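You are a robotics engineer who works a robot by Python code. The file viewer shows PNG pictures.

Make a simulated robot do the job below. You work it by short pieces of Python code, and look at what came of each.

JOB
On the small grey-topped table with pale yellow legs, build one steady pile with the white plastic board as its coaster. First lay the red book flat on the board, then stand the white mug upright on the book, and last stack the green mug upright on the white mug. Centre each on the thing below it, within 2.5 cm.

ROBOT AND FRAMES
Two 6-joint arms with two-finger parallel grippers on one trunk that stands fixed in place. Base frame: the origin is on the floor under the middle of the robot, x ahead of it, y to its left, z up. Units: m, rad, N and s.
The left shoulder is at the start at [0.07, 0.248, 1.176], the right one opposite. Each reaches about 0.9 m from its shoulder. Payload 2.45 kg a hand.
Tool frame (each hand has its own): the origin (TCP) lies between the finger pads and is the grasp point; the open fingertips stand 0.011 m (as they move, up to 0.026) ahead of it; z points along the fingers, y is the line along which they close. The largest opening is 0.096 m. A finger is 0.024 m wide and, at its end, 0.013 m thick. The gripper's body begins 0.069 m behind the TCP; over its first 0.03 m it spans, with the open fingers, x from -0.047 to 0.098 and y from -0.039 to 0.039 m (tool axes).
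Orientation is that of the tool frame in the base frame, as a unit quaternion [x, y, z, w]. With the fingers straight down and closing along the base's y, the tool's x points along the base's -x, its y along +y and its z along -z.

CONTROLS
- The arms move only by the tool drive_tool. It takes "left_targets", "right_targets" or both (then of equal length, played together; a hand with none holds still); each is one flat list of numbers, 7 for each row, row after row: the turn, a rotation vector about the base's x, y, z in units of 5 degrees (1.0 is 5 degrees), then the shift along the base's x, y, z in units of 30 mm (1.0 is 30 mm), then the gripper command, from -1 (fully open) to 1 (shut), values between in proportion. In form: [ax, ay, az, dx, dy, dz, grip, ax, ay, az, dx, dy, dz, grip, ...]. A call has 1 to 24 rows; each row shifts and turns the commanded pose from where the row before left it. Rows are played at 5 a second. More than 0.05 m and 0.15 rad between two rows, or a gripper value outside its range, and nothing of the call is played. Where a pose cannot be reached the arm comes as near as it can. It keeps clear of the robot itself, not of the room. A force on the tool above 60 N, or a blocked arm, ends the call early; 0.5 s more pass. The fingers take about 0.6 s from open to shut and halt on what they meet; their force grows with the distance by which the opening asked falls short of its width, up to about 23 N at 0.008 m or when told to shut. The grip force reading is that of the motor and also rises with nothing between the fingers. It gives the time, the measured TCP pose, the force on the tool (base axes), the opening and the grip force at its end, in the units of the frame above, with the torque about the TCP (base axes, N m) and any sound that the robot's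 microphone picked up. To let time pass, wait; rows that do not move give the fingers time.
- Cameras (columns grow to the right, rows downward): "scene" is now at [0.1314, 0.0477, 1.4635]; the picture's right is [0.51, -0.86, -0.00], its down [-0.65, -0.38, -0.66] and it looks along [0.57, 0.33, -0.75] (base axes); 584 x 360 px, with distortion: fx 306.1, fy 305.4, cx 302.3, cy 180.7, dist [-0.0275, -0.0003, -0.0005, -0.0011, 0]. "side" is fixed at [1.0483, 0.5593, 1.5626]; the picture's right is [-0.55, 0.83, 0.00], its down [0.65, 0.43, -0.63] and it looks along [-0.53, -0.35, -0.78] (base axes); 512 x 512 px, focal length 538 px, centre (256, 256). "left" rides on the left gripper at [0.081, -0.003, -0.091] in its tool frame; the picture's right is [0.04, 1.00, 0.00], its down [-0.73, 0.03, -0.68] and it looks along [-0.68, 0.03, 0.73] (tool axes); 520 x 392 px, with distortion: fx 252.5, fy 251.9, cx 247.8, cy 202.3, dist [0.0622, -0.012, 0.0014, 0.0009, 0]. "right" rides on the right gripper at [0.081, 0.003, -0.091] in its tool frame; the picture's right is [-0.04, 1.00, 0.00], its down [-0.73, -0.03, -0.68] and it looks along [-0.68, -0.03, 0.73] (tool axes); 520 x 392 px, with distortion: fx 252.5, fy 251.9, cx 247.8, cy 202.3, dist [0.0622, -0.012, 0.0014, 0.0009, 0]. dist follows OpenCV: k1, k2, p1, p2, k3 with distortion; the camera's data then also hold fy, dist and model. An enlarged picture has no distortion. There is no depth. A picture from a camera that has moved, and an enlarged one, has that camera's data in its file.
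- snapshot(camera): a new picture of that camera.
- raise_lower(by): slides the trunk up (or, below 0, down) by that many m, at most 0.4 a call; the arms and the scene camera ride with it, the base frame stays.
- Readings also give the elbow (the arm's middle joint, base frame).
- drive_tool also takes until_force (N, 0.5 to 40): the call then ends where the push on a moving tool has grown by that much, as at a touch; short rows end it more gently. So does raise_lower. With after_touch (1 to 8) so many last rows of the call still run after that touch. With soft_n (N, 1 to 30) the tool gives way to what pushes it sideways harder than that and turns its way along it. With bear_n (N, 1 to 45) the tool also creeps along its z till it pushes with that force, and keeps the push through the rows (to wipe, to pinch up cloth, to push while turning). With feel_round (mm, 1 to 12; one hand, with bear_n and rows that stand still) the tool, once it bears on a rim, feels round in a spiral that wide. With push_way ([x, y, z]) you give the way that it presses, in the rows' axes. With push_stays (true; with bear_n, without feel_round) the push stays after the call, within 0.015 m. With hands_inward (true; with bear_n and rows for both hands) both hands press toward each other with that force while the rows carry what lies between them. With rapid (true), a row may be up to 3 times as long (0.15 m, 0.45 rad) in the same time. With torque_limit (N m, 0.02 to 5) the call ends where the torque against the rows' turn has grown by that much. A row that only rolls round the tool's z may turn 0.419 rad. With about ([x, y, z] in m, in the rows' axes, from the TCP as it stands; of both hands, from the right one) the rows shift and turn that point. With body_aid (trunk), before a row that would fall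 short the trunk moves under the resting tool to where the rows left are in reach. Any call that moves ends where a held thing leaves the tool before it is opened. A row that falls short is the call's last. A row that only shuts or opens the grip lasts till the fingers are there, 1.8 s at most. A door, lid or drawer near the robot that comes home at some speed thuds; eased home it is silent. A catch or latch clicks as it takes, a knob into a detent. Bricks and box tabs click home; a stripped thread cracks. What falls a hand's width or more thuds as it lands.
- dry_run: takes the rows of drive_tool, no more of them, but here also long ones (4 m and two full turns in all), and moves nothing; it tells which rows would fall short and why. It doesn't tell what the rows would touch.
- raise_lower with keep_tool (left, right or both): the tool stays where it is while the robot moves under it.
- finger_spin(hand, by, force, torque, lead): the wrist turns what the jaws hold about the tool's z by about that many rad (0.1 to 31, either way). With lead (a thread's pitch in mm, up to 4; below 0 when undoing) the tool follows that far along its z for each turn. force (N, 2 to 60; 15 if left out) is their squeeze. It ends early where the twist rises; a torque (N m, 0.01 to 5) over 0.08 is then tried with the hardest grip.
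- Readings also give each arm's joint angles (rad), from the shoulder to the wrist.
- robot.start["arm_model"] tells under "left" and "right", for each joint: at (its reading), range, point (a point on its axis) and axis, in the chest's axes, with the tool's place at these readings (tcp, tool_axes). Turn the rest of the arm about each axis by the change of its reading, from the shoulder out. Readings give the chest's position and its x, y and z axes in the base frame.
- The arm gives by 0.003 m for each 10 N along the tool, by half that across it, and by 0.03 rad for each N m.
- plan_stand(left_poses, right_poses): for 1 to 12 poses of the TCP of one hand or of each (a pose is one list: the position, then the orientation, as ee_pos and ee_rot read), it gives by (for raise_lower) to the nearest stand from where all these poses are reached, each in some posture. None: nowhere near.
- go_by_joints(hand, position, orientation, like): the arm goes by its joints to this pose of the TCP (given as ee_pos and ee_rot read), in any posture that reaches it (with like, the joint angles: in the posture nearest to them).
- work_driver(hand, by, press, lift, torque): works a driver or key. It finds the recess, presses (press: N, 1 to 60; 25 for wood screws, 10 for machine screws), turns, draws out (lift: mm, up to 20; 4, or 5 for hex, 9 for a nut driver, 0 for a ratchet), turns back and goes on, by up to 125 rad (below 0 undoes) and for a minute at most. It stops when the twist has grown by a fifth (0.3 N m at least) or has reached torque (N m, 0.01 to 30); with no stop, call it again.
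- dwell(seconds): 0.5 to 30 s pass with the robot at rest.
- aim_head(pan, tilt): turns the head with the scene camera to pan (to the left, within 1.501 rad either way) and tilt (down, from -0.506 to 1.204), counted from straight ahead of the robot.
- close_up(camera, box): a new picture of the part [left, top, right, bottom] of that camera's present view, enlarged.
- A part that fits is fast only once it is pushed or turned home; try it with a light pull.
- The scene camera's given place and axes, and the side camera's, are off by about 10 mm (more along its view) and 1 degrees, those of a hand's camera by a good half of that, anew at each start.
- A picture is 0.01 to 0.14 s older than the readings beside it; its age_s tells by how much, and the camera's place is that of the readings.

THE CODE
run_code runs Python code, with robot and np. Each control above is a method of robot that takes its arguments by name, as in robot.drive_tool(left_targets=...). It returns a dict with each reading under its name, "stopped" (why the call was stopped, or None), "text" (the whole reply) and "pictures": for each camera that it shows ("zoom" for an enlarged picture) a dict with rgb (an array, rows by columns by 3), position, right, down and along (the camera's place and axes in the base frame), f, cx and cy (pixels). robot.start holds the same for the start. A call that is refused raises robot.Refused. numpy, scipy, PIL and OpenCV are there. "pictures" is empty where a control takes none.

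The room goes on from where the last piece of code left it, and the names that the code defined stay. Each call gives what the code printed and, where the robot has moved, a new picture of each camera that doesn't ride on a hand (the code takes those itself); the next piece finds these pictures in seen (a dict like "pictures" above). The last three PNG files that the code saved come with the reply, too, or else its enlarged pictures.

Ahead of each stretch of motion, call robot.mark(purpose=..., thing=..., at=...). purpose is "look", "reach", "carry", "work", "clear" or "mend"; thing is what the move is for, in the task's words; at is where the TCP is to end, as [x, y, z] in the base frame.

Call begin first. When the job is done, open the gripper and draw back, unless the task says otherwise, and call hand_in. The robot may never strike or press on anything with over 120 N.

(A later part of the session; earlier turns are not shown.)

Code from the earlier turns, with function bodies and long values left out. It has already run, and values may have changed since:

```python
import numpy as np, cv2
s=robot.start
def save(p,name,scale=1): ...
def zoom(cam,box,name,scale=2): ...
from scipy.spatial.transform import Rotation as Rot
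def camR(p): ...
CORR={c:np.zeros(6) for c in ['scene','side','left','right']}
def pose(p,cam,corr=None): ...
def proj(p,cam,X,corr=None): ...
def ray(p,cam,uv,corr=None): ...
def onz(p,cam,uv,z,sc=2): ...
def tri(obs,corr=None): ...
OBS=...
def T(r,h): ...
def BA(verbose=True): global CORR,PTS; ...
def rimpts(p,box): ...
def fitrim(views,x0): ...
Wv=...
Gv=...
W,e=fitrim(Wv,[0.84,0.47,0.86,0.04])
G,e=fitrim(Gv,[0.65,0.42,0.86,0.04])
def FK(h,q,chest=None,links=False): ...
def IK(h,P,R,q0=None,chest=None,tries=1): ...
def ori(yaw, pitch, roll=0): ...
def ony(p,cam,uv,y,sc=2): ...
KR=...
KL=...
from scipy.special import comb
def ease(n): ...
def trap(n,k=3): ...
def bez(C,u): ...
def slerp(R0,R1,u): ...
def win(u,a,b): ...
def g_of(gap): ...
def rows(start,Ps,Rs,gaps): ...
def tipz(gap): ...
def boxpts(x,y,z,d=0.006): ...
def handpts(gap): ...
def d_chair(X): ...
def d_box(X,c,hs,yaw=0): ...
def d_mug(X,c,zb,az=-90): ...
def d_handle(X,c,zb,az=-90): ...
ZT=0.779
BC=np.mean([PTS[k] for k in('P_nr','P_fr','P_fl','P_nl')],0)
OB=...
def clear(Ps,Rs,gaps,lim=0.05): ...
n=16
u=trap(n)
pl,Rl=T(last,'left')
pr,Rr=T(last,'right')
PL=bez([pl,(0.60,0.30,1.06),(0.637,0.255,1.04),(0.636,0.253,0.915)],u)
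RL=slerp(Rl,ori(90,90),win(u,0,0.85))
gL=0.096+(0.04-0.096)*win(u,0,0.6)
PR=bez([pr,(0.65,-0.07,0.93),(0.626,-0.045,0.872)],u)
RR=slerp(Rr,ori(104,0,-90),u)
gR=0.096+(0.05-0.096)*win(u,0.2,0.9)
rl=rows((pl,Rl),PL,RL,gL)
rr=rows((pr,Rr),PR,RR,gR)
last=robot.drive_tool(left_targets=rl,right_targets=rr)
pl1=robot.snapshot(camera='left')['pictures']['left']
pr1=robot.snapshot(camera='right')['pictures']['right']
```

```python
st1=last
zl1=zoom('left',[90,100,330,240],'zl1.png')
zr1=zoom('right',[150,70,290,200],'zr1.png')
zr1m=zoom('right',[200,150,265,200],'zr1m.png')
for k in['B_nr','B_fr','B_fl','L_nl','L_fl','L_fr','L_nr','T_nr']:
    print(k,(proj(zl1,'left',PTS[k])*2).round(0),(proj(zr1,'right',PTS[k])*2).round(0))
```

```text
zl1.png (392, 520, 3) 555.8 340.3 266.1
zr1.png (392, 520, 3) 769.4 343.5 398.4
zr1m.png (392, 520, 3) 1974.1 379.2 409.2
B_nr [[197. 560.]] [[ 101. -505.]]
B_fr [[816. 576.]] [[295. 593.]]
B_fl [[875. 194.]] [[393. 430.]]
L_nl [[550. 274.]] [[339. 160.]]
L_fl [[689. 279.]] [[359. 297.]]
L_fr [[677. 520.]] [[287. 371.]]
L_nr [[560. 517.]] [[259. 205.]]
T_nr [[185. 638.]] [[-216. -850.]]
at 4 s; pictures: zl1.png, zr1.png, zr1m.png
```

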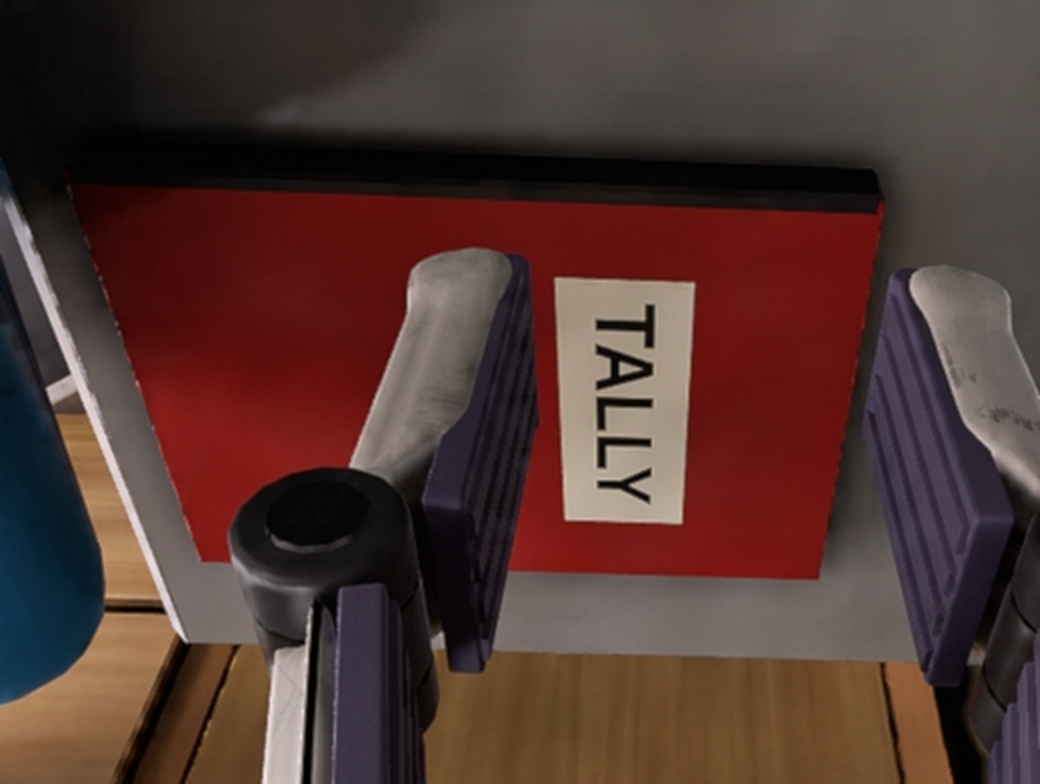

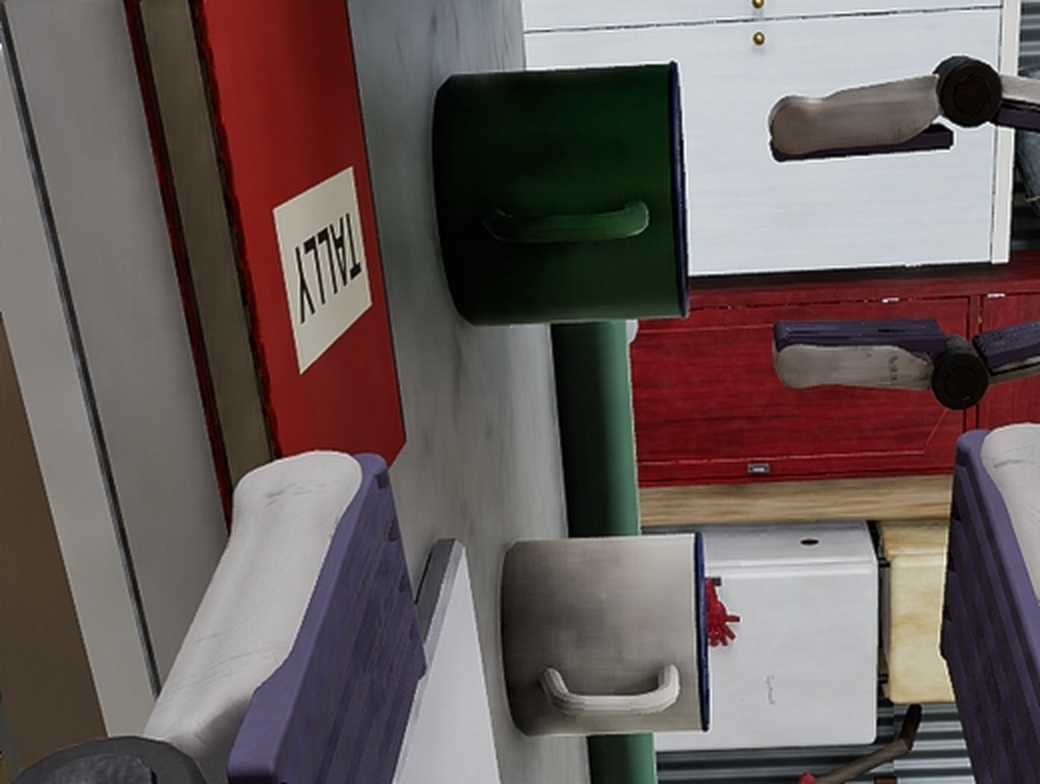

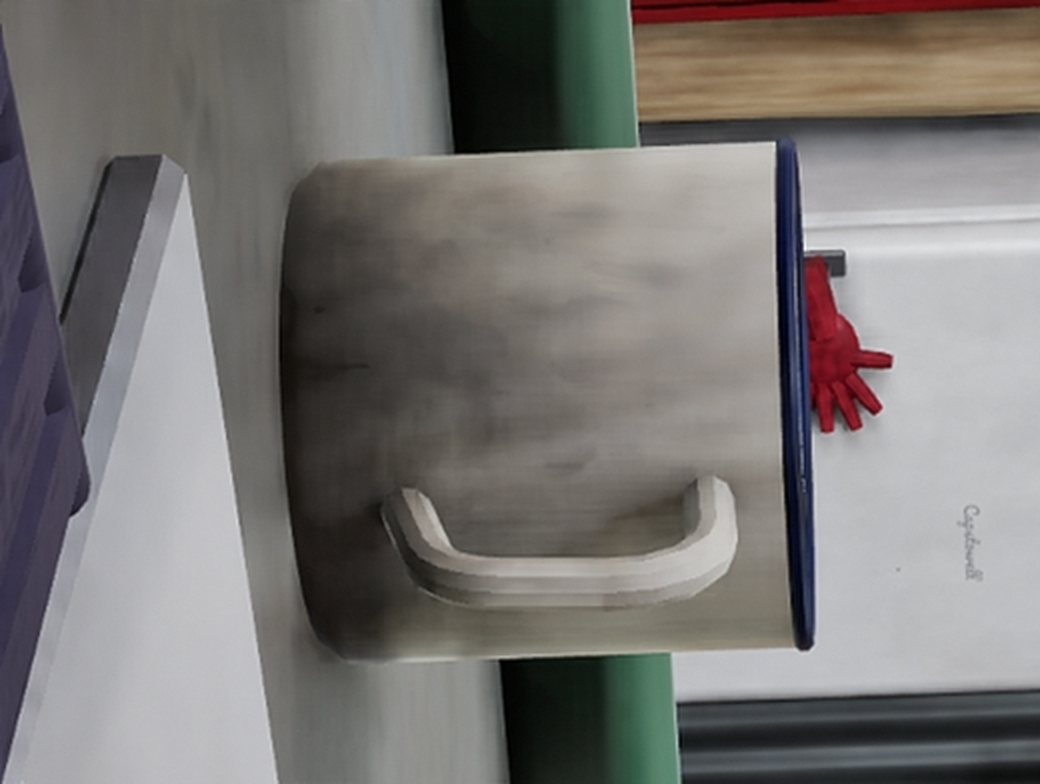

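```python
CORR0=dict(CORR);PTS0=dict(PTS)
for k,uv in{'B_nr':(201,561),'B_fr':(819,579),'B_fl':(883,200),'L_nl':(554,277),'L_fl':(695,282),'L_fr':(682,524),'L_nr':(565,520),'T_nr':(188,641)}.items(): OBS[k].append((zl1,'left',uv))
for k,uv in{'B_fl':(406,442),'L_nl':(352,166),'L_fl':(372,304),'L_fr':(300,374),'L_nr':(273,208)}.items(): OBS[k].append((zr1,'right',uv))
BA()
for h in('left','right'): print(FK(h,last[h+'_joint angles'],last['chest position'][2])[0]-last[h+'_ee_pos'])
```

```text
rms 0.5449811819155747 {'scene': array([ 0.0032, -0.0005,  0.0068, -0.0086,  0.006 , -0.0132]), 'side': array([-0.0043,  0.0017, -0.0058,  0.0025,  0.0015,  0.0054]), 'left': array([-0.0028,  0.0039,  0.0013, -0.004 , -0.0008, -0.0018]), 'right': array([ 0.0017,  0.0054, -0.0088,  0.0027, -0.0026, -0.0016])} [ 0.0139  0.0608 -0.0368  0.0118  0.0483  0.0101]
B_nr [0.508  0.1149 0.7941] [array([-1., -0.]), array([-1., -1.]), array([-0.,  0.])]
B_fr [0.6737 0.1156 0.7942] [array([-0.,  0.]), array([ 1., -1.]), array([ 0., -0.]), array([-1., -0.])]
B_fl [0.6731 0.2255 0.7942] [array([-3.,  0.]), array([ 1., -3.]), array([-0., -1.]), array([-0., -5.])]
Bb_fr [0.6734 0.1155 0.781 ] [array([1., 0.]), array([-1.,  0.])]
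L_nl [0.6057 0.205  0.7945] [array([ 0., -0.]), array([ 0., -1.]), array([-0., -0.]), array([-1., -0.])]
L_fl [0.6357 0.2052 0.7946] [array([-1.,  1.]), array([-0., -1.]), array([-1., -0.]), array([-1., -0.])]
L_fr [0.6355 0.135  0.7945] [array([-0., -0.]), array([ 0., -0.]), array([-0., -0.]), array([-2., -1.]), array([0., 1.])]
L_nr [0.6053 0.1348 0.7945] [array([ 0., -0.]), array([ 0., -0.]), array([-2., -1.]), array([-0.,  2.])]
P_nr [0.7584 0.0802 0.7901] [array([-1., -0.]), array([-0.,  3.]), array([3., 2.])]
P_fr [0.8727 0.0962 0.7903] [array([1., 1.]), array([1., 1.])]
P_fl [0.8414 0.3195 0.7902] [array([-2., -0.]), array([-2.,  0.]), array([ 1., -1.])]
P_nl [0.7273 0.3025 0.7898] [array([ 0., -1.]), array([-1.,  3.]), array([1., 5.])]
T_nr [0.4878 0.0671 0.7806] [array([-1., -2.]), array([-1., -1.]), array([-0., -1.])]
spot [0.6658 0.5236 0.7809] [array([0., 0.]), array([ 1., -0.]), array([ 0., -0.])]
r1 [0.5144 0.2351 0.9163] [array([-1., -0.]), array([0., 0.]), array([ 1., -1.])]
r2 [0.5144 0.3045 0.9162] [array([ 0., -0.]), array([1., 0.]), array([ 1., -0.])]
r3 [0.5146 0.3749 0.9162] [array([0., 0.]), array([0., 0.])]
r4 [0.5147 0.4447 0.9162] [array([ 0., -0.]), array([0., 1.]), array([1., 0.])]
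r5 [0.5148 0.5146 0.916 ] [array([ 0., -1.]), array([-0.,  1.]), array([0., 1.])]
r6 [0.5151 0.5848 0.916 ] [array([ 1., -1.]), array([-1.,  1.])]
[('scene', array([2., 1.])), ('scene', array([-1., -1.])), ('side', array([1., 2.])), ('right', array([ 0., -0.])), ('right', array([ 0., -0.])), ('scene', array([-1.,  2.])), ('scene', array([-1., -0.])), ('side', array([1., 1.])), ('side', array([ 3., -0.])), ('left', array([2., 3.])), ('left', array([ 2., -1.]))]
[('scene', array([ 0., -2.])), ('scene', array([-1., -3.])), ('side', array([3., 2.])), ('side', array([3., 1.])), ('side', array([ 0., -1.])), ('side', array([-3., -0.]))]
[-0.0037 -0.0014  0.0041]
[-0.0023 -0.0014  0.0033]
at 4 s; pictures: none, as the robot has not moved
```

```python
ZT=0.7805
robot.mark(purpose='reach',thing='red book',at=[0.633,0.252,0.829])
last=robot.raise_lower(by=-0.085)
print(last['text'])
pl2=robot.snapshot(camera='left')['pictures']['left']; save(pl2,'l2.png',2)
zr2=zoom('right',[190,50,330,190],'zr2.png')
```

```text
time: 6.2
left_ee_pos: [0.6338, 0.2515, 0.832]
left_ee_rot: [0.708, 0.706, 0.0, -0.001]
left_force: [0.5, -0.7, -0.7]
left_ft_torque: [0.01, -0.01, 0.02]
left_finger_gap: 0.0414
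left_finger_force: 0.0
left_joint angles: [2.121, 0.007, 0.0, 1.429, -0.007, -0.689, -1.574]
left_elbow: [0.4074, 0.2513, 1.2603]
right_ee_pos: [0.625, -0.0472, 0.7887]
right_ee_rot: [-0.085, 0.703, 0.701, -0.087]
right_force: [0.0, -0.1, 0.3]
right_ft_torque: [-0.01, 0.0, 0.05]
right_finger_gap: 0.051
right_finger_force: 0.0
right_joint angles: [1.403, -0.002, 0.0, 0.653, 1.391, -1.733, -0.833]
right_elbow: [0.4331, -0.2455, 0.9994]
trunk travel left (down, up): [-0.575, 0.265]
chest position: [0.0039, 0.0001, 1.0907]
chest axes: [[1.0, 0.0, -0.0047], [0.0, 1.0, -0.0002], [0.0047, 0.0002, 1.0]]
head pan, tilt: [0.531, 0.85]
zr2.png (392, 520, 3) 718.2 225.9 426.3
at 6 s; pictures: scene, side, l2.png, zr2.png
```

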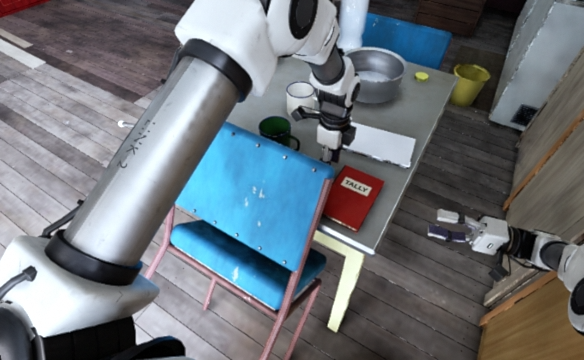

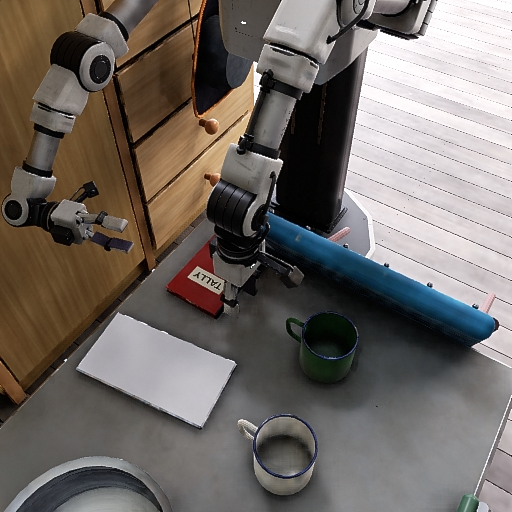

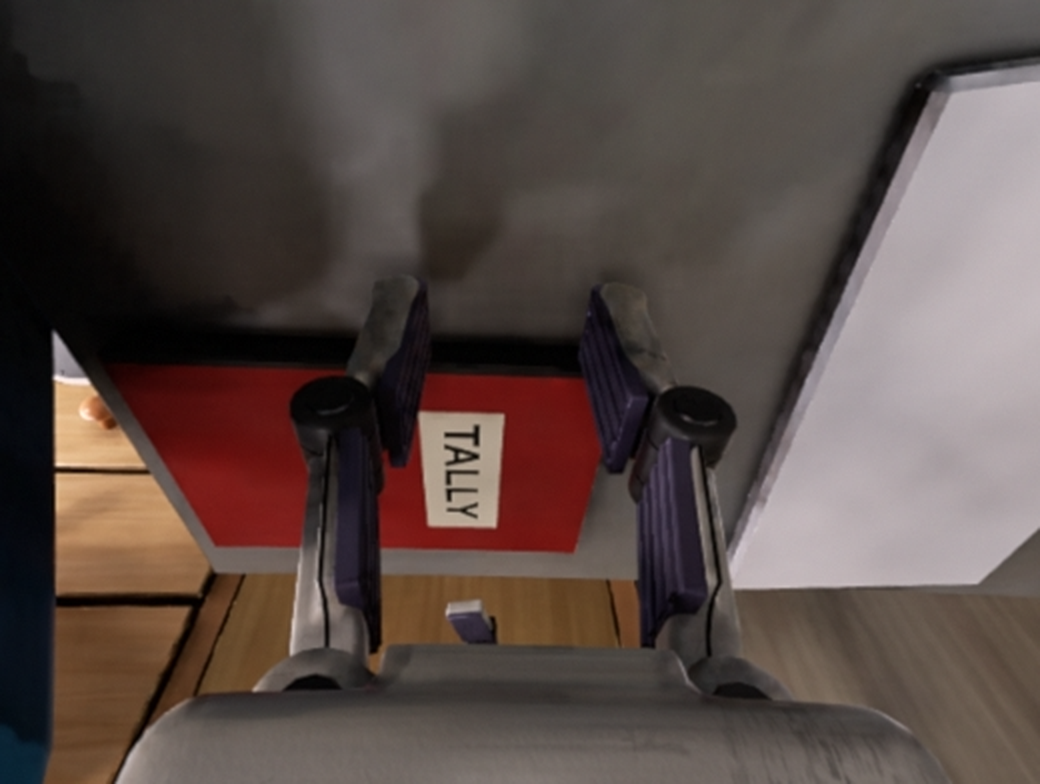

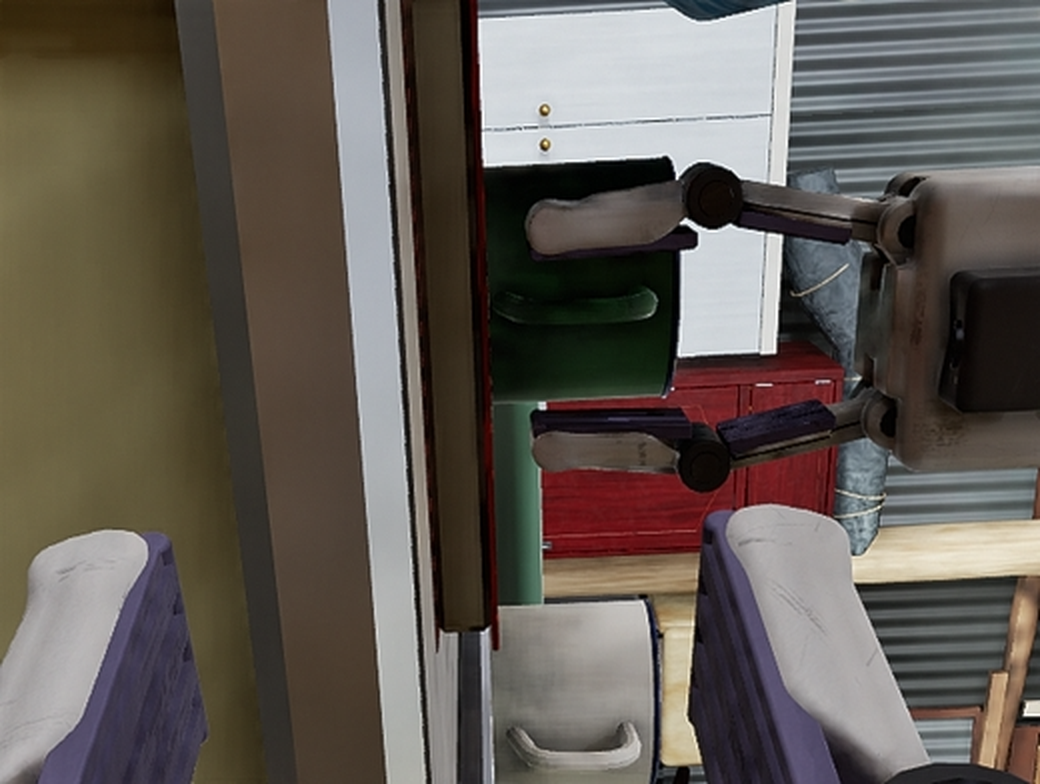

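```python
print('tips',ony(zr2,'right',[(526,232),(531,450)],0.24),'book top',ony(zr2,'right',[(486,232),(493,450)],0.226),'table',ony(zr2,'right',[(397,232),(410,450)],0.067))
print('edge bottom/top',ony(zr2,'right',[(343,232),(238,232),(202,232)],0.060))
pl,Rl=T(last,'left')
zp=0.8115
c=np.array([0.472,0.1705,0]); p0=np.array([0.636,0.2385,zp])
A1=bez([pl,(0.635,0.252,zp),(0.636,0.243,zp)],trap(4,1))
angs=np.r_[0,33*trap(15,2)]
RZ=lambda a:Rot.from_euler('z',a,degrees=True).as_matrix()
PL=np.vstack([A1]+[c+RZ(-a)@(p0-c) for a in angs]); RL=[ori(90,90)]*4+[RZ(-a)@ori(90,90) for a in angs]
clear(PL,RL,0.041); print(PL[-1])
rl=rows((pl,Rl),PL,RL,0.04)
print(robot.dry_run(left_targets=rl)['text'])
print([ (c+RZ(-33)@(PTS[k]-c)).round(4) for k in('B_nr','B_fr','B_fl')])
```

```text
tips [[0.6072 0.24   0.8041]
 [0.6629 0.24   0.8044]] book top [[0.6055 0.226  0.7937]
 [0.6592 0.226  0.7938]] table [[0.5901 0.067  0.7803]
 [0.622  0.067  0.7803]]
edge bottom/top [[0.5892 0.06   0.7729]
 [0.5885 0.06   0.7579]
 [0.5883 0.06   0.7527]]
{'chair': (0.0323, 'wrist', 2), 'table': (0.0065, 'finger', 19), 'green': (0.0318, 'cam', 2), 'ghandle': (0.034, 'cam', 5)}
[0.6466 0.1382 0.8115]
rows 20 max step 0.0082 max turn 0.044
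every row is in reach
[array([0.4719, 0.1043, 0.7941]), array([0.6113, 0.0146, 0.7942]), array([0.6706, 0.1071, 0.7942])]
at 6 s; pictures: scene, side
```

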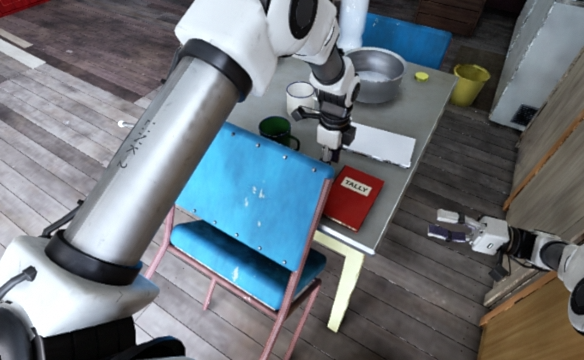

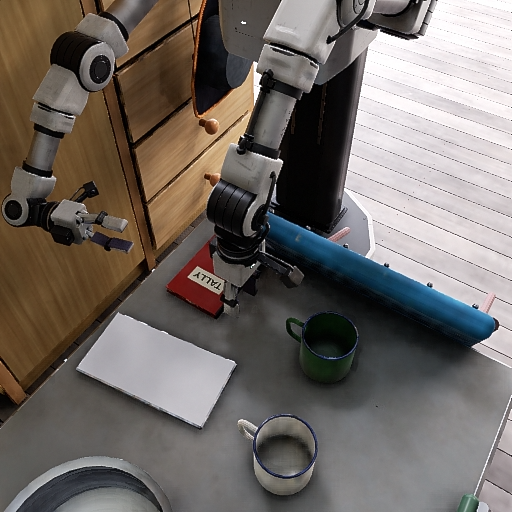

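```python
PL=PL+[0,0,0.0005]
rl=rows((pl,Rl),PL,RL,0.04)
robot.mark(purpose='work',thing='red book',at=[float(x) for x in PL[-1]])
last=robot.drive_tool(left_targets=rl)
print(last['text'])
zb3=zoom('side',[135,195,270,330],'zb3.png')
zs3=zoom('scene',[305,165,415,250],'zs3.png')
zr3=zoom('right',[150,0,350,200],'zr3.png')
```

```text
rows 20 max step 0.0082 max turn 0.044
time: 10.6
left_ee_pos: [0.6466, 0.1374, 0.8103]
left_ee_rot: [0.879, 0.478, 0.0, 0.0]
left_force: [0.0, -0.4, 0.3]
left_ft_torque: [0.06, 0.0, 0.03]
left_finger_gap: 0.0386
left_finger_force: 0.0
left_joint angles: [2.042, -0.227, 0.0, 1.295, 0.152, -0.737, -2.054]
left_elbow: [0.411, 0.1635, 1.231]
right_ee_pos: [0.6244, -0.0467, 0.7856]
right_ee_rot: [-0.085, 0.703, 0.701, -0.087]
right_force: [0.2, -0.1, -0.1]
right_ft_torque: [-0.02, 0.02, 0.01]
right_finger_gap: 0.051
right_finger_force: 0.0
right_joint angles: [1.403, -0.002, 0.0, 0.653, 1.391, -1.733, -0.834]
right_elbow: [0.4374, -0.2487, 0.9979]
left joints allow a turn about the tool's z of: [0.873, -5.061]
trunk travel left (down, up): [-0.575, 0.265]
chest position: [0.0043, -0.0004, 1.0907]
chest axes: [[1.0, 0.0, -0.0051], [0.0, 1.0, 0.0003], [0.0051, -0.0003, 1.0]]
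head pan, tilt: [0.531, 0.85]
zb3.png (512, 512, 3) 2038.4 458.9 231.3
zs3.png (359, 584, 3) 1283.3 48.4 66.0
zr3.png (392, 520, 3) 508.1 255.8 396.1
at 11 s; pictures: scene, side, zb3.png, zs3.png, zr3.png
```

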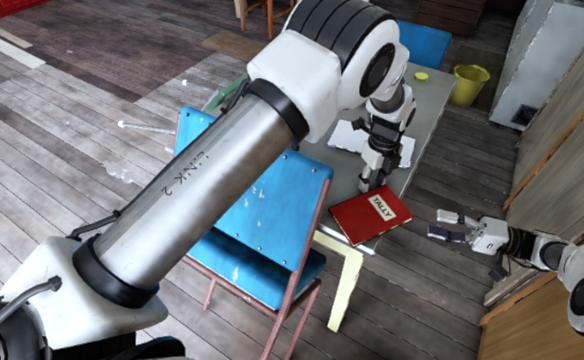

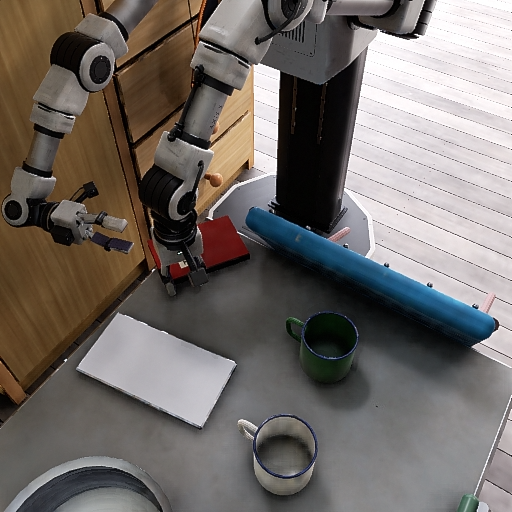

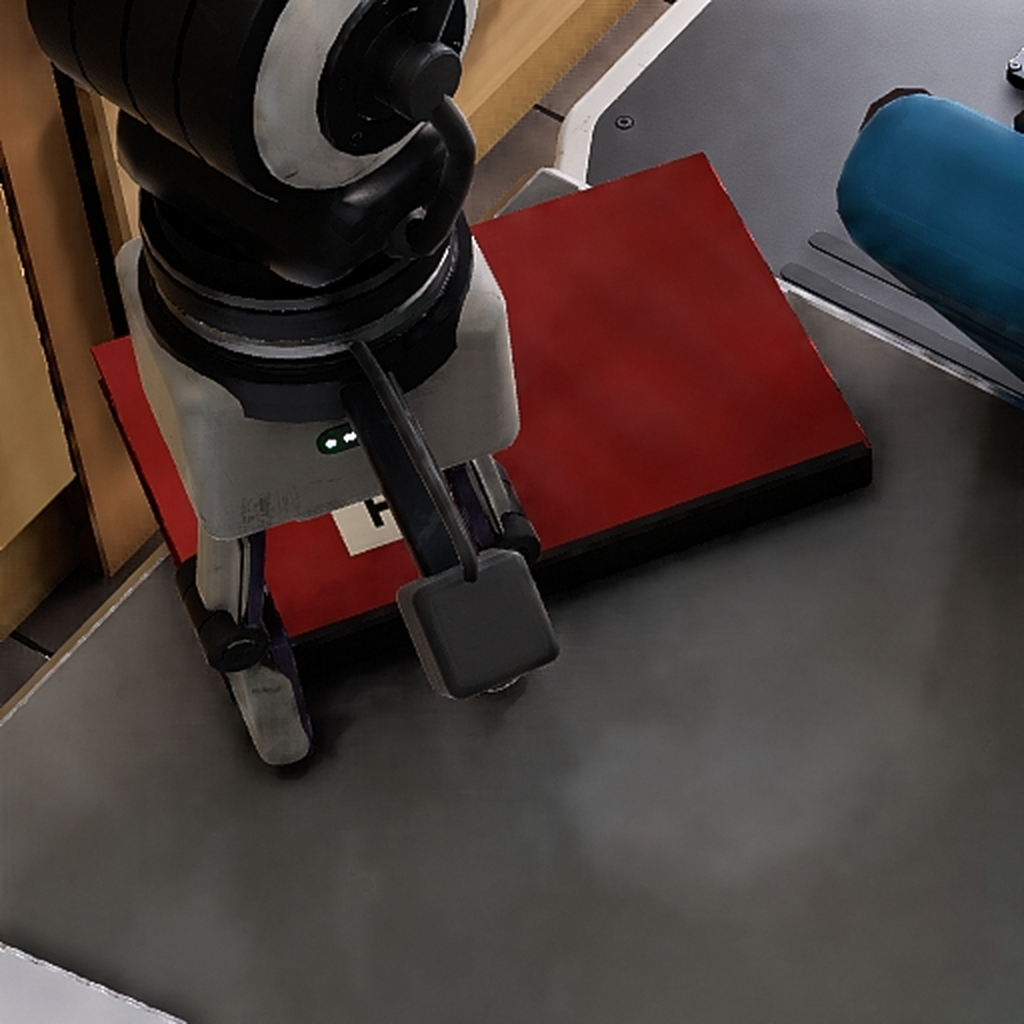

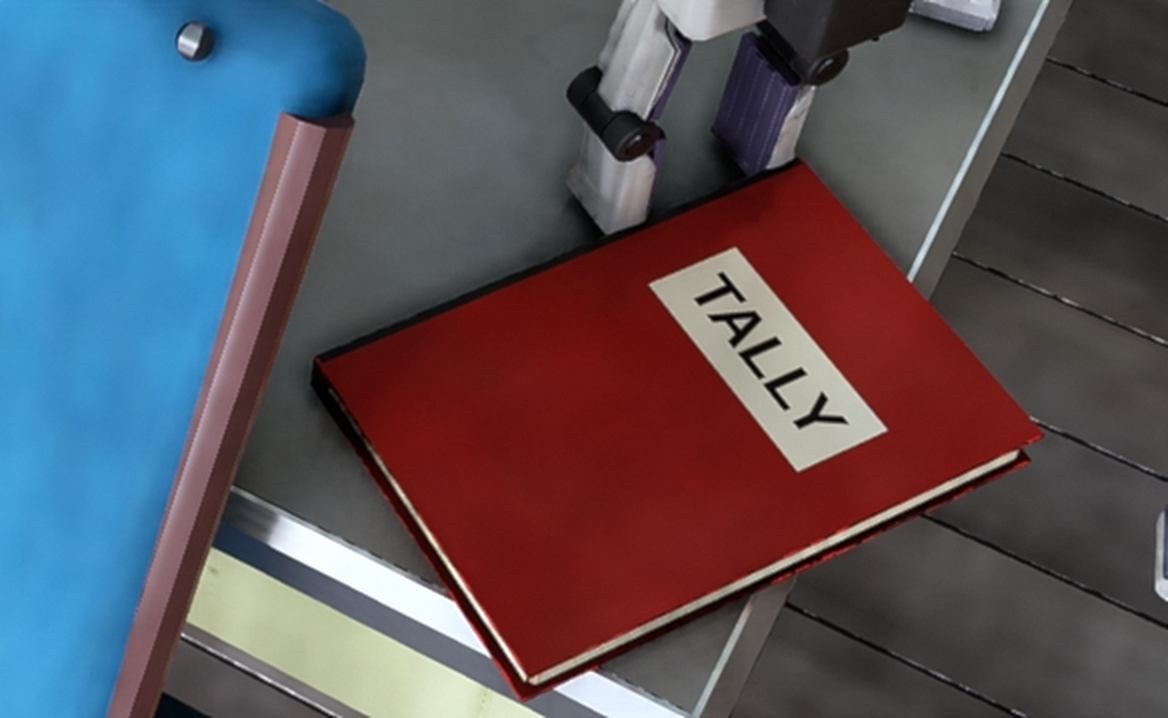

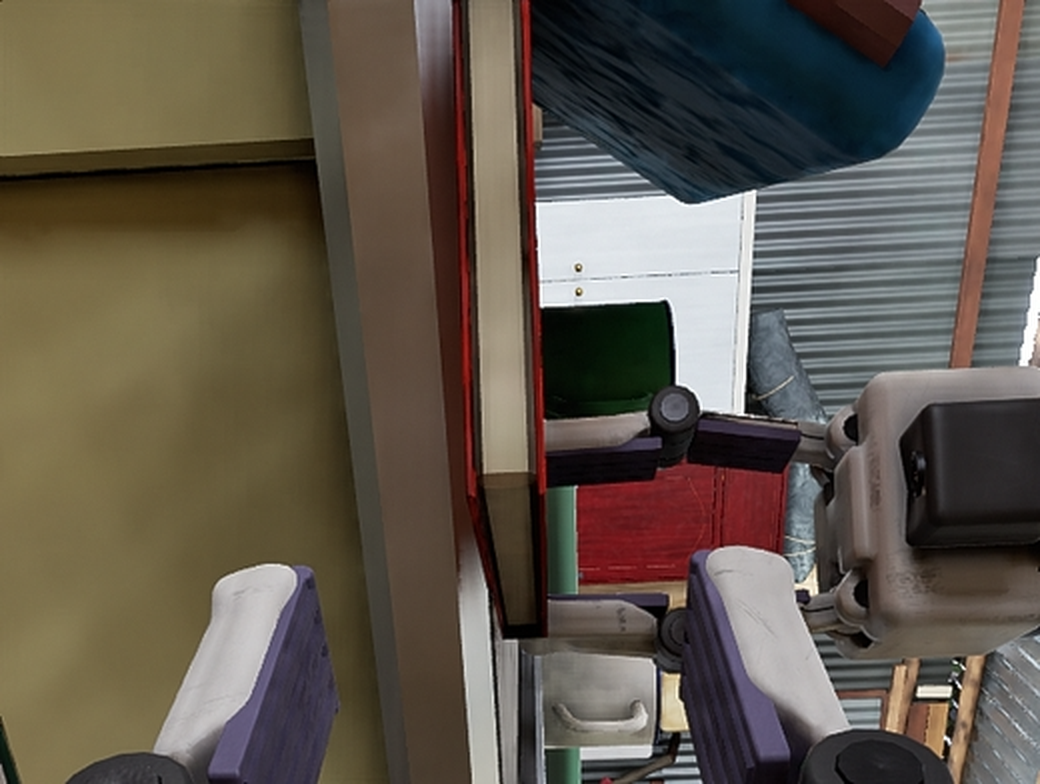

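```python
ZB=0.794
cs=onz(zs3,'scene',[(527,681),(1044,434),(801,159),(315,358)],ZB); cd=onz(zb3,'side',[(704,152),(91,347),(871,443)],ZB)
print(cs,cd,sep='\n')
FR=(cs[1]+cd[1])/2; NR=(cs[0]+cd[0])/2; NL=(cs[3]+cd[2])/2
byaw=np.degrees(np.arctan2(*(FR-NR)[[1,0]])); bc=(FR+NL)/2; bc[2]=0.7872
print(FR,byaw,bc, ony(zr3,'right',[(469,495),(545,490)],FR[1]))
W,e=fitrim(Wv,W);G,e=fitrim(Gv,G);print(W,G)
BC=np.mean([PTS[k] for k in('P_nr','P_fr','P_fl','P_nl')],0);print(BC)
curR=(np.array([0.6246,-0.0461,0.7867]),ori(104,0,-90)); curL=(np.array([0.6468,0.138,0.8105]),ori(57,90))
Rp=ori(108,0,-90)
Pp=np.r_[FR[:2],0.7870]+Rp[:,2]*0.008+Rp[:,0]*0.002
print('pinch',Pp)
n=17;u=trap(n)
Rw=ori(42,52); Pw=np.r_[W[:2],0.840]; Pw0=Pw-0.05*Rw[:,2]+[0,0,0.025]
PL=bez([curL[0],(0.665,0.165,0.92),(0.73,0.34,0.97),Pw0],u); RL=slerp(curL[1],Rw,win(u,0.12,0.95)); gL=0.04+0.056*win(u,0.15,0.7)
ur=np.r_[np.zeros(2),trap(10,2),np.ones(5)]
PR=bez([curR[0],Pp-0.04*Rp[:,2],Pp],ur); RR=slerp(curR[1],Rp,win(ur,0,0.7)); gR=np.r_[[0.05]*11,0.042,0.032,0.022,0.012,0.0,0.0]
clear(PL[1:],RL[1:],gL[1:]);clear(PR,RR,np.maximum(gR,0.013))
rl=rows(curL,PL,RL,gL); rr=rows(curR,PR,RR,gR)
print(robot.dry_run(left_targets=rl,right_targets=rr)['text'])
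clear(bez([Pw0,Pw],np.linspace(0,1,10)),[Rw]*10,0.096)
```

```text
[[0.4674 0.1068 0.794 ]
 [0.6082 0.0178 0.794 ]
 [0.6664 0.1092 0.794 ]
 [0.528  0.1987 0.794 ]]
[[0.4692 0.1072 0.794 ]
 [0.6081 0.0171 0.794 ]
 [0.5275 0.1983 0.794 ]]
[0.6082 0.0174 0.794 ] -32.65139830059905 [0.568  0.108  0.7872] [[0.6071 0.0174 0.7803]
 [0.6068 0.0174 0.7937]]
[0.8204 0.4495 0.862  0.0409] [0.6405 0.4197 0.8617 0.0409]
[0.7999 0.1996 0.7901]
pinch [0.6038 0.0244 0.787 ]
{'table': (0.0245, 'finger', 0), 'white': (0.0296, 'finger', 15), 'whandle': (0.0359, 'finger', 15)}
{'table': (0.006, 'finger', 13)}
rows 17 max step 0.0273 max turn 0.061
rows 17 max step 0.0092 max turn 0.012
every row is in reach
{'table': (0.045, 'finger', 9), 'white': (0.0055, 'finger', 6), 'whandle': (0.0074, 'finger', 9)}
at 11 s; pictures: scene, side
```

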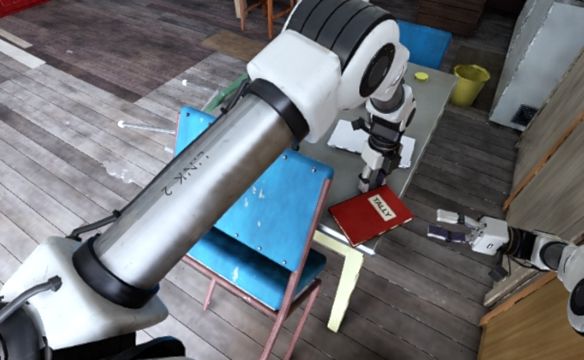

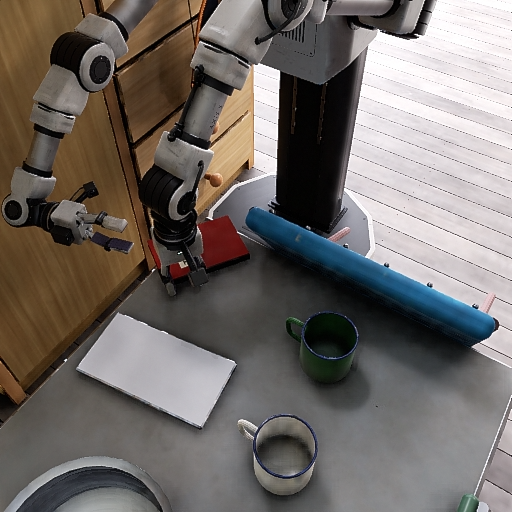

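```python
robot.mark(purpose='reach',thing='red book',at=[float(x) for x in Pp])
last=robot.drive_tool(left_targets=rl,right_targets=rr)
curL=(PL[-1],RL[-1]);curR=(PR[-1],RR[-1])
print(last['text'],curL[0],curR[0])
st4=last
zb4=zoom('side',[110,190,270,320],'zb4.png')
zr4=zoom('right',[150,60,350,260],'zr4.png')
pl4=robot.snapshot(camera='left')['pictures']['left']; save(pl4,'l4.png',2)
```

```text
time: 15.2
left_ee_pos: [0.7973, 0.4278, 0.9033]
left_ee_rot: [0.884, 0.34, 0.302, -0.112]
left_force: [-0.4, 0.2, 0.4]
left_ft_torque: [0.01, 0.01, 0.01]
left_finger_gap: 0.096
left_finger_force: 0.0
left_joint angles: [1.99, 0.168, 0.0, 0.986, -0.812, -0.557, -1.969]
left_elbow: [0.4212, 0.312, 1.2149]
right_ee_pos: [0.6044, 0.0254, 0.7873]
right_ee_rot: [-0.109, 0.699, 0.698, -0.11]
right_force: [0.7, 0.4, -0.8]
right_ft_torque: [0.07, -0.01, -0.05]
right_finger_gap: 0.0142
right_finger_force: 22.5
right_joint angles: [1.412, -0.119, 0.0, 0.679, 1.414, -1.686, -0.845]
right_elbow: [0.4318, -0.2023, 1.0003]
left joints allow a turn about the tool's z of: [1.047, -4.887]
right joints allow a turn about the tool's z of: [3.84, -2.094]
trunk travel left (down, up): [-0.575, 0.265]
chest position: [0.0063, 0.001, 1.0905]
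chest axes: [[1.0, 0.0, -0.0053], [0.0, 1.0, -0.0009], [0.0053, 0.0009, 1.0]]
head pan, tilt: [0.531, 0.85] [0.7976 0.4289 0.9044] [0.6038 0.0244 0.787 ]
zb4.png (512, 512, 3) 1719.9 467.2 259.2
zr4.png (392, 520, 3) 499.4 255.9 277.6
at 15 s; pictures: scene, side, zb4.png, zr4.png, l4.png
```

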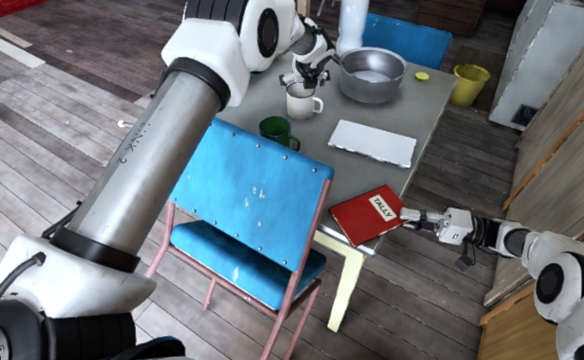

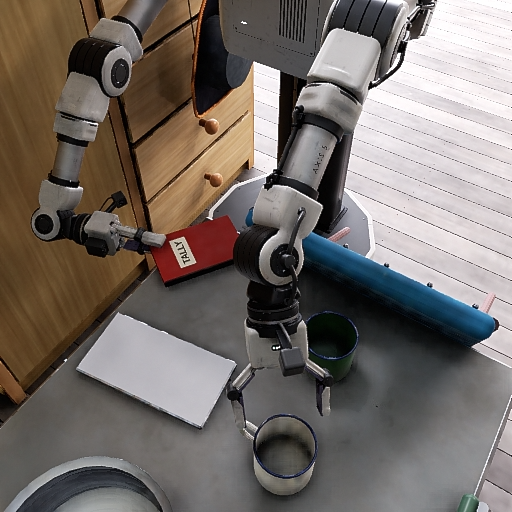

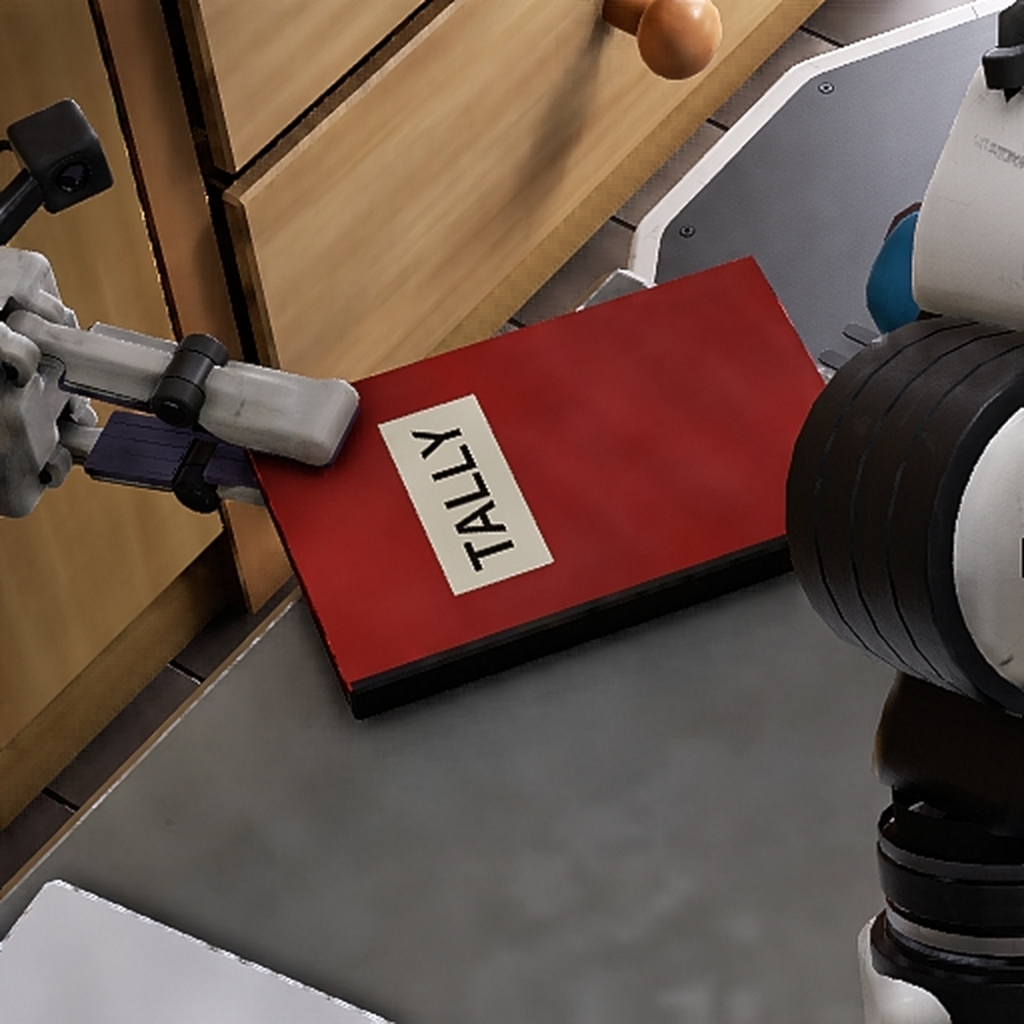

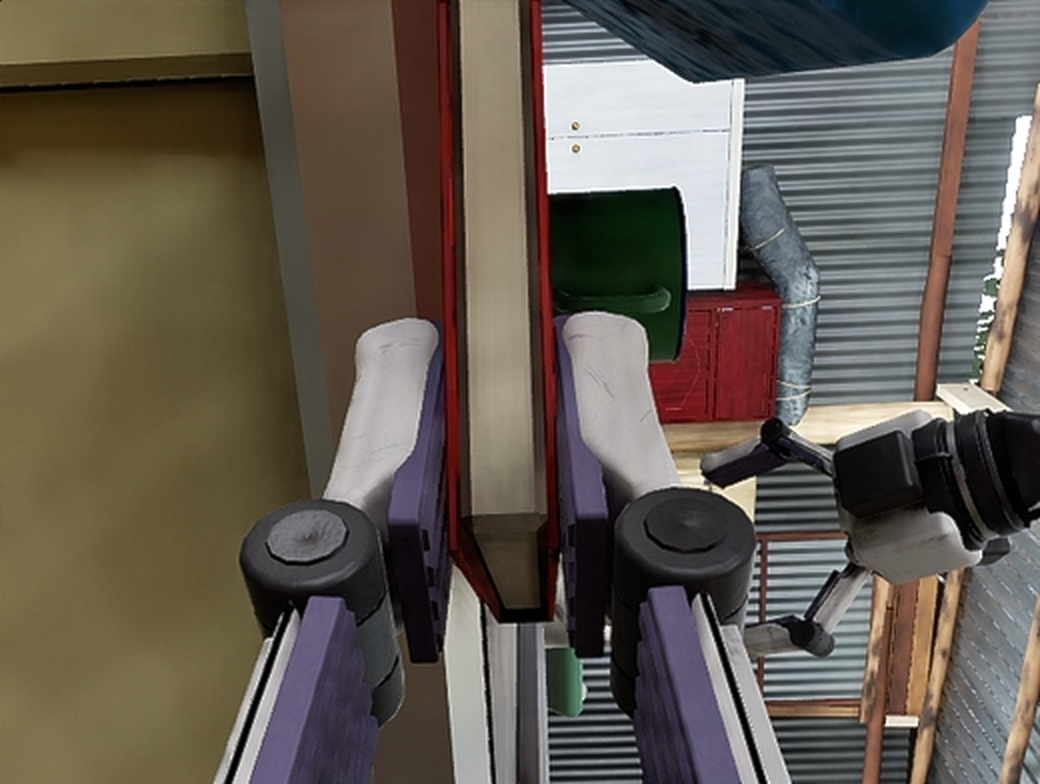

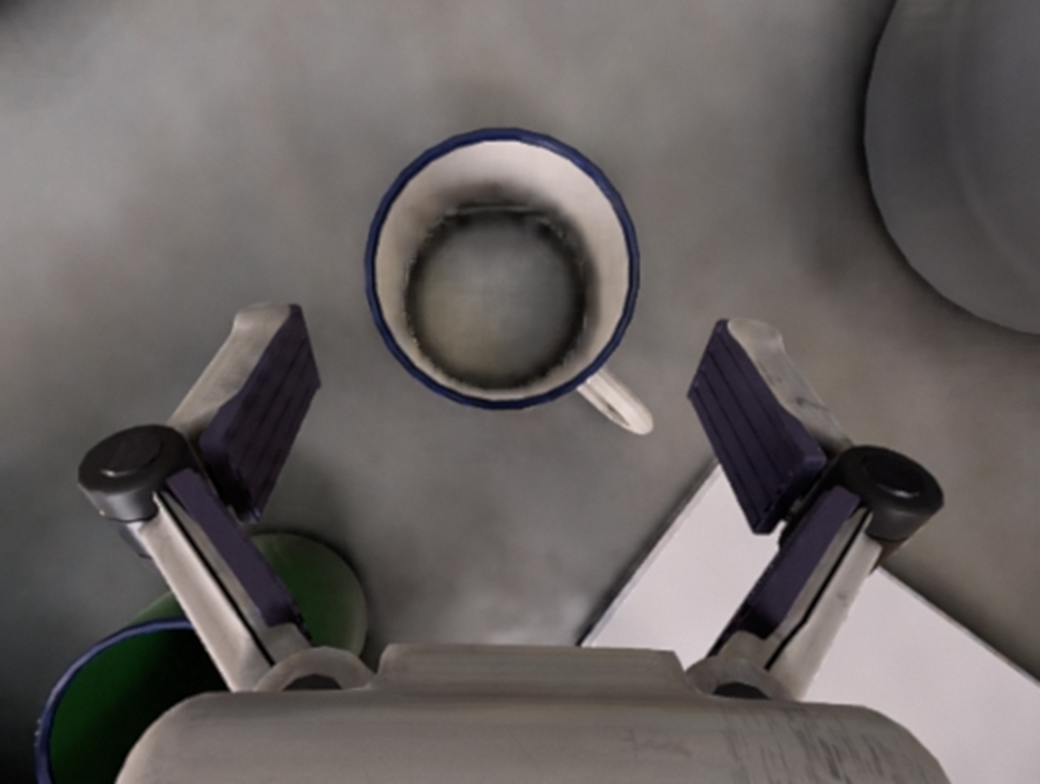

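```python
OB['table']=lambda X:d_box(X,np.array([0.95,0.38,0.7662]),np.array([0.47,0.32,0.014]))
OB['board']=lambda X:d_box(X,np.r_[BC[:2],0.785],np.array([0.06,0.115,0.005]),8)
Rb_t=Rp.T@RZ(byaw); pb_t=Rp.T@(bc-Pp)
BK=boxpts((-.0825,.0825),(-.056,.056),(-.0067,.0067))
def bookclear(Ps,Rs,lim=0.05):
    best={}
    for i,(P,R) in enumerate(zip(Ps,Rs)):
        X=(BK@Rb_t.T+pb_t)@R.T+P
        for k,f in OB.items():
            d=f(X).min()
            if k not in best or d<best[k][0]: best[k]=(round(float(d),4),i)
    print('book',{k:v for k,v in best.items() if v[0]<lim})
def place_pose(tilt,off=np.zeros(3)):
    R0=RZ(-82); c0=np.r_[BC[:2],0.790+0.0068]+off
    piv=c0+R0@[-.0825,0,-.0068]; Rt=Rot.from_rotvec(-np.radians(tilt)*R0[:,1]).as_matrix()
    Rb=Rt@R0; cb=piv+Rt@(c0-piv)
    R=Rb@Rb_t.T; return cb-R@pb_t,R
for t in(6,7,8,9,10):
    P,R=place_pose(t); print(t,P,R[:,2]); clear([P],[R],0.014)
off=np.array([0.001,0.004,0])
Pd,Rd=place_pose(8,off)
n=18;u=trap(n,4)
PR=bez([Pp,Pp+[0.012,-0.004,0.07],(0.74,0.05,0.85),Pd+[0,0,0.04],Pd+[0,0,0.014]],u); RR=slerp(Rp,Rd,win(u,0.1,0.95))
clear(PR,RR,0.014); bookclear(PR[2:],RR[2:])
rr=rows(curR,PR,RR,0.0)
print(robot.dry_run(right_targets=rr)['text'])
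```

```text
6 [0.7597 0.1195 0.8131] [ 0.5208  0.8498 -0.0808]
{'table': (-0.0033, 'body', 0), 'board': (-0.0044, 'knuckle', 0)}
7 [0.7596 0.12   0.8158] [ 0.521   0.8483 -0.0942]
{'table': (0.0001, 'body', 0), 'board': (-0.002, 'knuckle', 0)}
8 [0.7595 0.1204 0.8185] [ 0.5213  0.8466 -0.1076]
{'table': (0.0035, 'body', 0), 'board': (0.0009, 'knuckle', 0)}
9 [0.7595 0.1209 0.8212] [ 0.5216  0.8446 -0.121 ]
{'table': (0.0069, 'body', 0), 'board': (0.0039, 'knuckle', 0)}
10 [0.7594 0.1215 0.8239] [ 0.5219  0.8424 -0.1343]
{'table': (0.0103, 'body', 0), 'board': (0.0068, 'knuckle', 0)}
{'table': (0.0062, 'finger', 0), 'board': (0.0144, 'knuckle', 17)}
book {'chair': (0.0199, 0), 'table': (0.0183, 0), 'board': (0.0141, 15)}
rows 18 max step 0.0161 max turn 0.073
every row is in reach
at 15 s; pictures: scene, side
```

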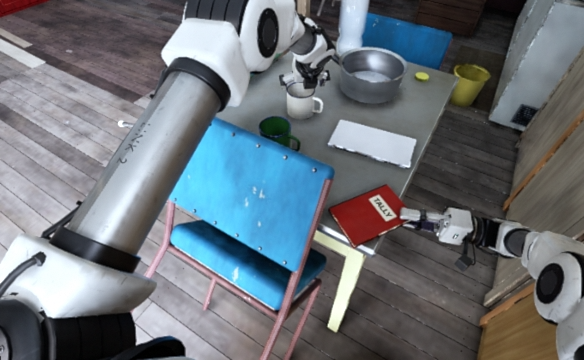

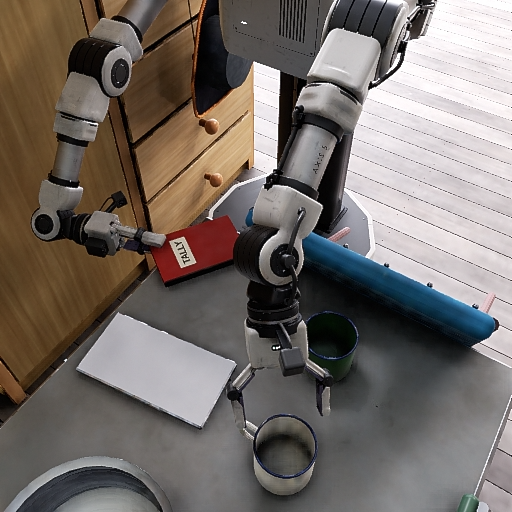

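```python
Pd,Rd=place_pose(10,off)
PR=bez([Pp,Pp+[0.02,-0.006,0.07],(0.74,0.05,0.85),Pd+[0,0,0.035],Pd+[0,0,0.014]],u); RR=slerp(Rp,Rd,win(u,0.08,0.95))
clear(PR,RR,0.014); bookclear(PR[1:],RR[1:])
rr=rows(curR,PR,RR,0.0)
robot.mark(purpose='carry',thing='red book',at=[float(x) for x in Pd])
last=robot.drive_tool(right_targets=rr); curR=(PR[-1],RR[-1])
print(last['text'],curR[0])
zb5=zoom('side',[50,270,250,450],'zb5.png')
zs5=zoom('scene',[315,100,455,200],'zs5.png')
zr5=zoom('right',[150,20,350,240],'zr5.png')
```

```text
{'table': (0.0063, 'finger', 0), 'board': (0.0201, 'knuckle', 17)}
book {'chair': (0.0217, 0), 'table': (0.0093, 0), 'board': (0.0141, 16)}
rows 18 max step 0.016 max turn 0.072
time: 19.2
left_ee_pos: [0.7974, 0.4279, 0.9033]
left_ee_rot: [0.883, 0.341, 0.301, -0.113]
left_force: [-0.6, -0.5, 0.1]
left_ft_torque: [0.02, 0.01, 0.01]
left_finger_gap: 0.096
left_finger_force: 0.0
left_joint angles: [1.99, 0.168, 0.0, 0.988, -0.813, -0.557, -1.967]
left_elbow: [0.4212, 0.312, 1.2149]
right_ee_pos: [0.7607, 0.1247, 0.8378]
right_ee_rot: [0.166, 0.735, 0.622, 0.214]
right_force: [-0.5, -0.6, -1.5]
right_ft_torque: [-0.13, 0.07, 0.0]
right_finger_gap: 0.0142
right_finger_force: 22.5
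right_joint angles: [1.621, -0.335, 0.0, 0.873, 2.227, -0.915, -1.101]
right_elbow: [0.4257, -0.1245, 1.0771]
right joints allow a turn about the tool's z of: [4.014, -1.92]
trunk travel left (down, up): [-0.575, 0.265]
chest position: [0.0064, 0.0015, 1.0905]
chest axes: [[1.0, 0.0, -0.0054], [0.0, 1.0, -0.0014], [0.0054, 0.0014, 1.0]]
head pan, tilt: [0.531, 0.85] [0.7604 0.1255 0.8379]
zb5.png (512, 512, 3) 1375.9 527.4 -10.2
zs5.png (359, 584, 3) 1086.7 -4.5 289.9
zr5.png (392, 520, 3) 457.7 256.2 323.1
at 19 s; pictures: scene, side, zb5.png, zs5.png, zr5.png
```

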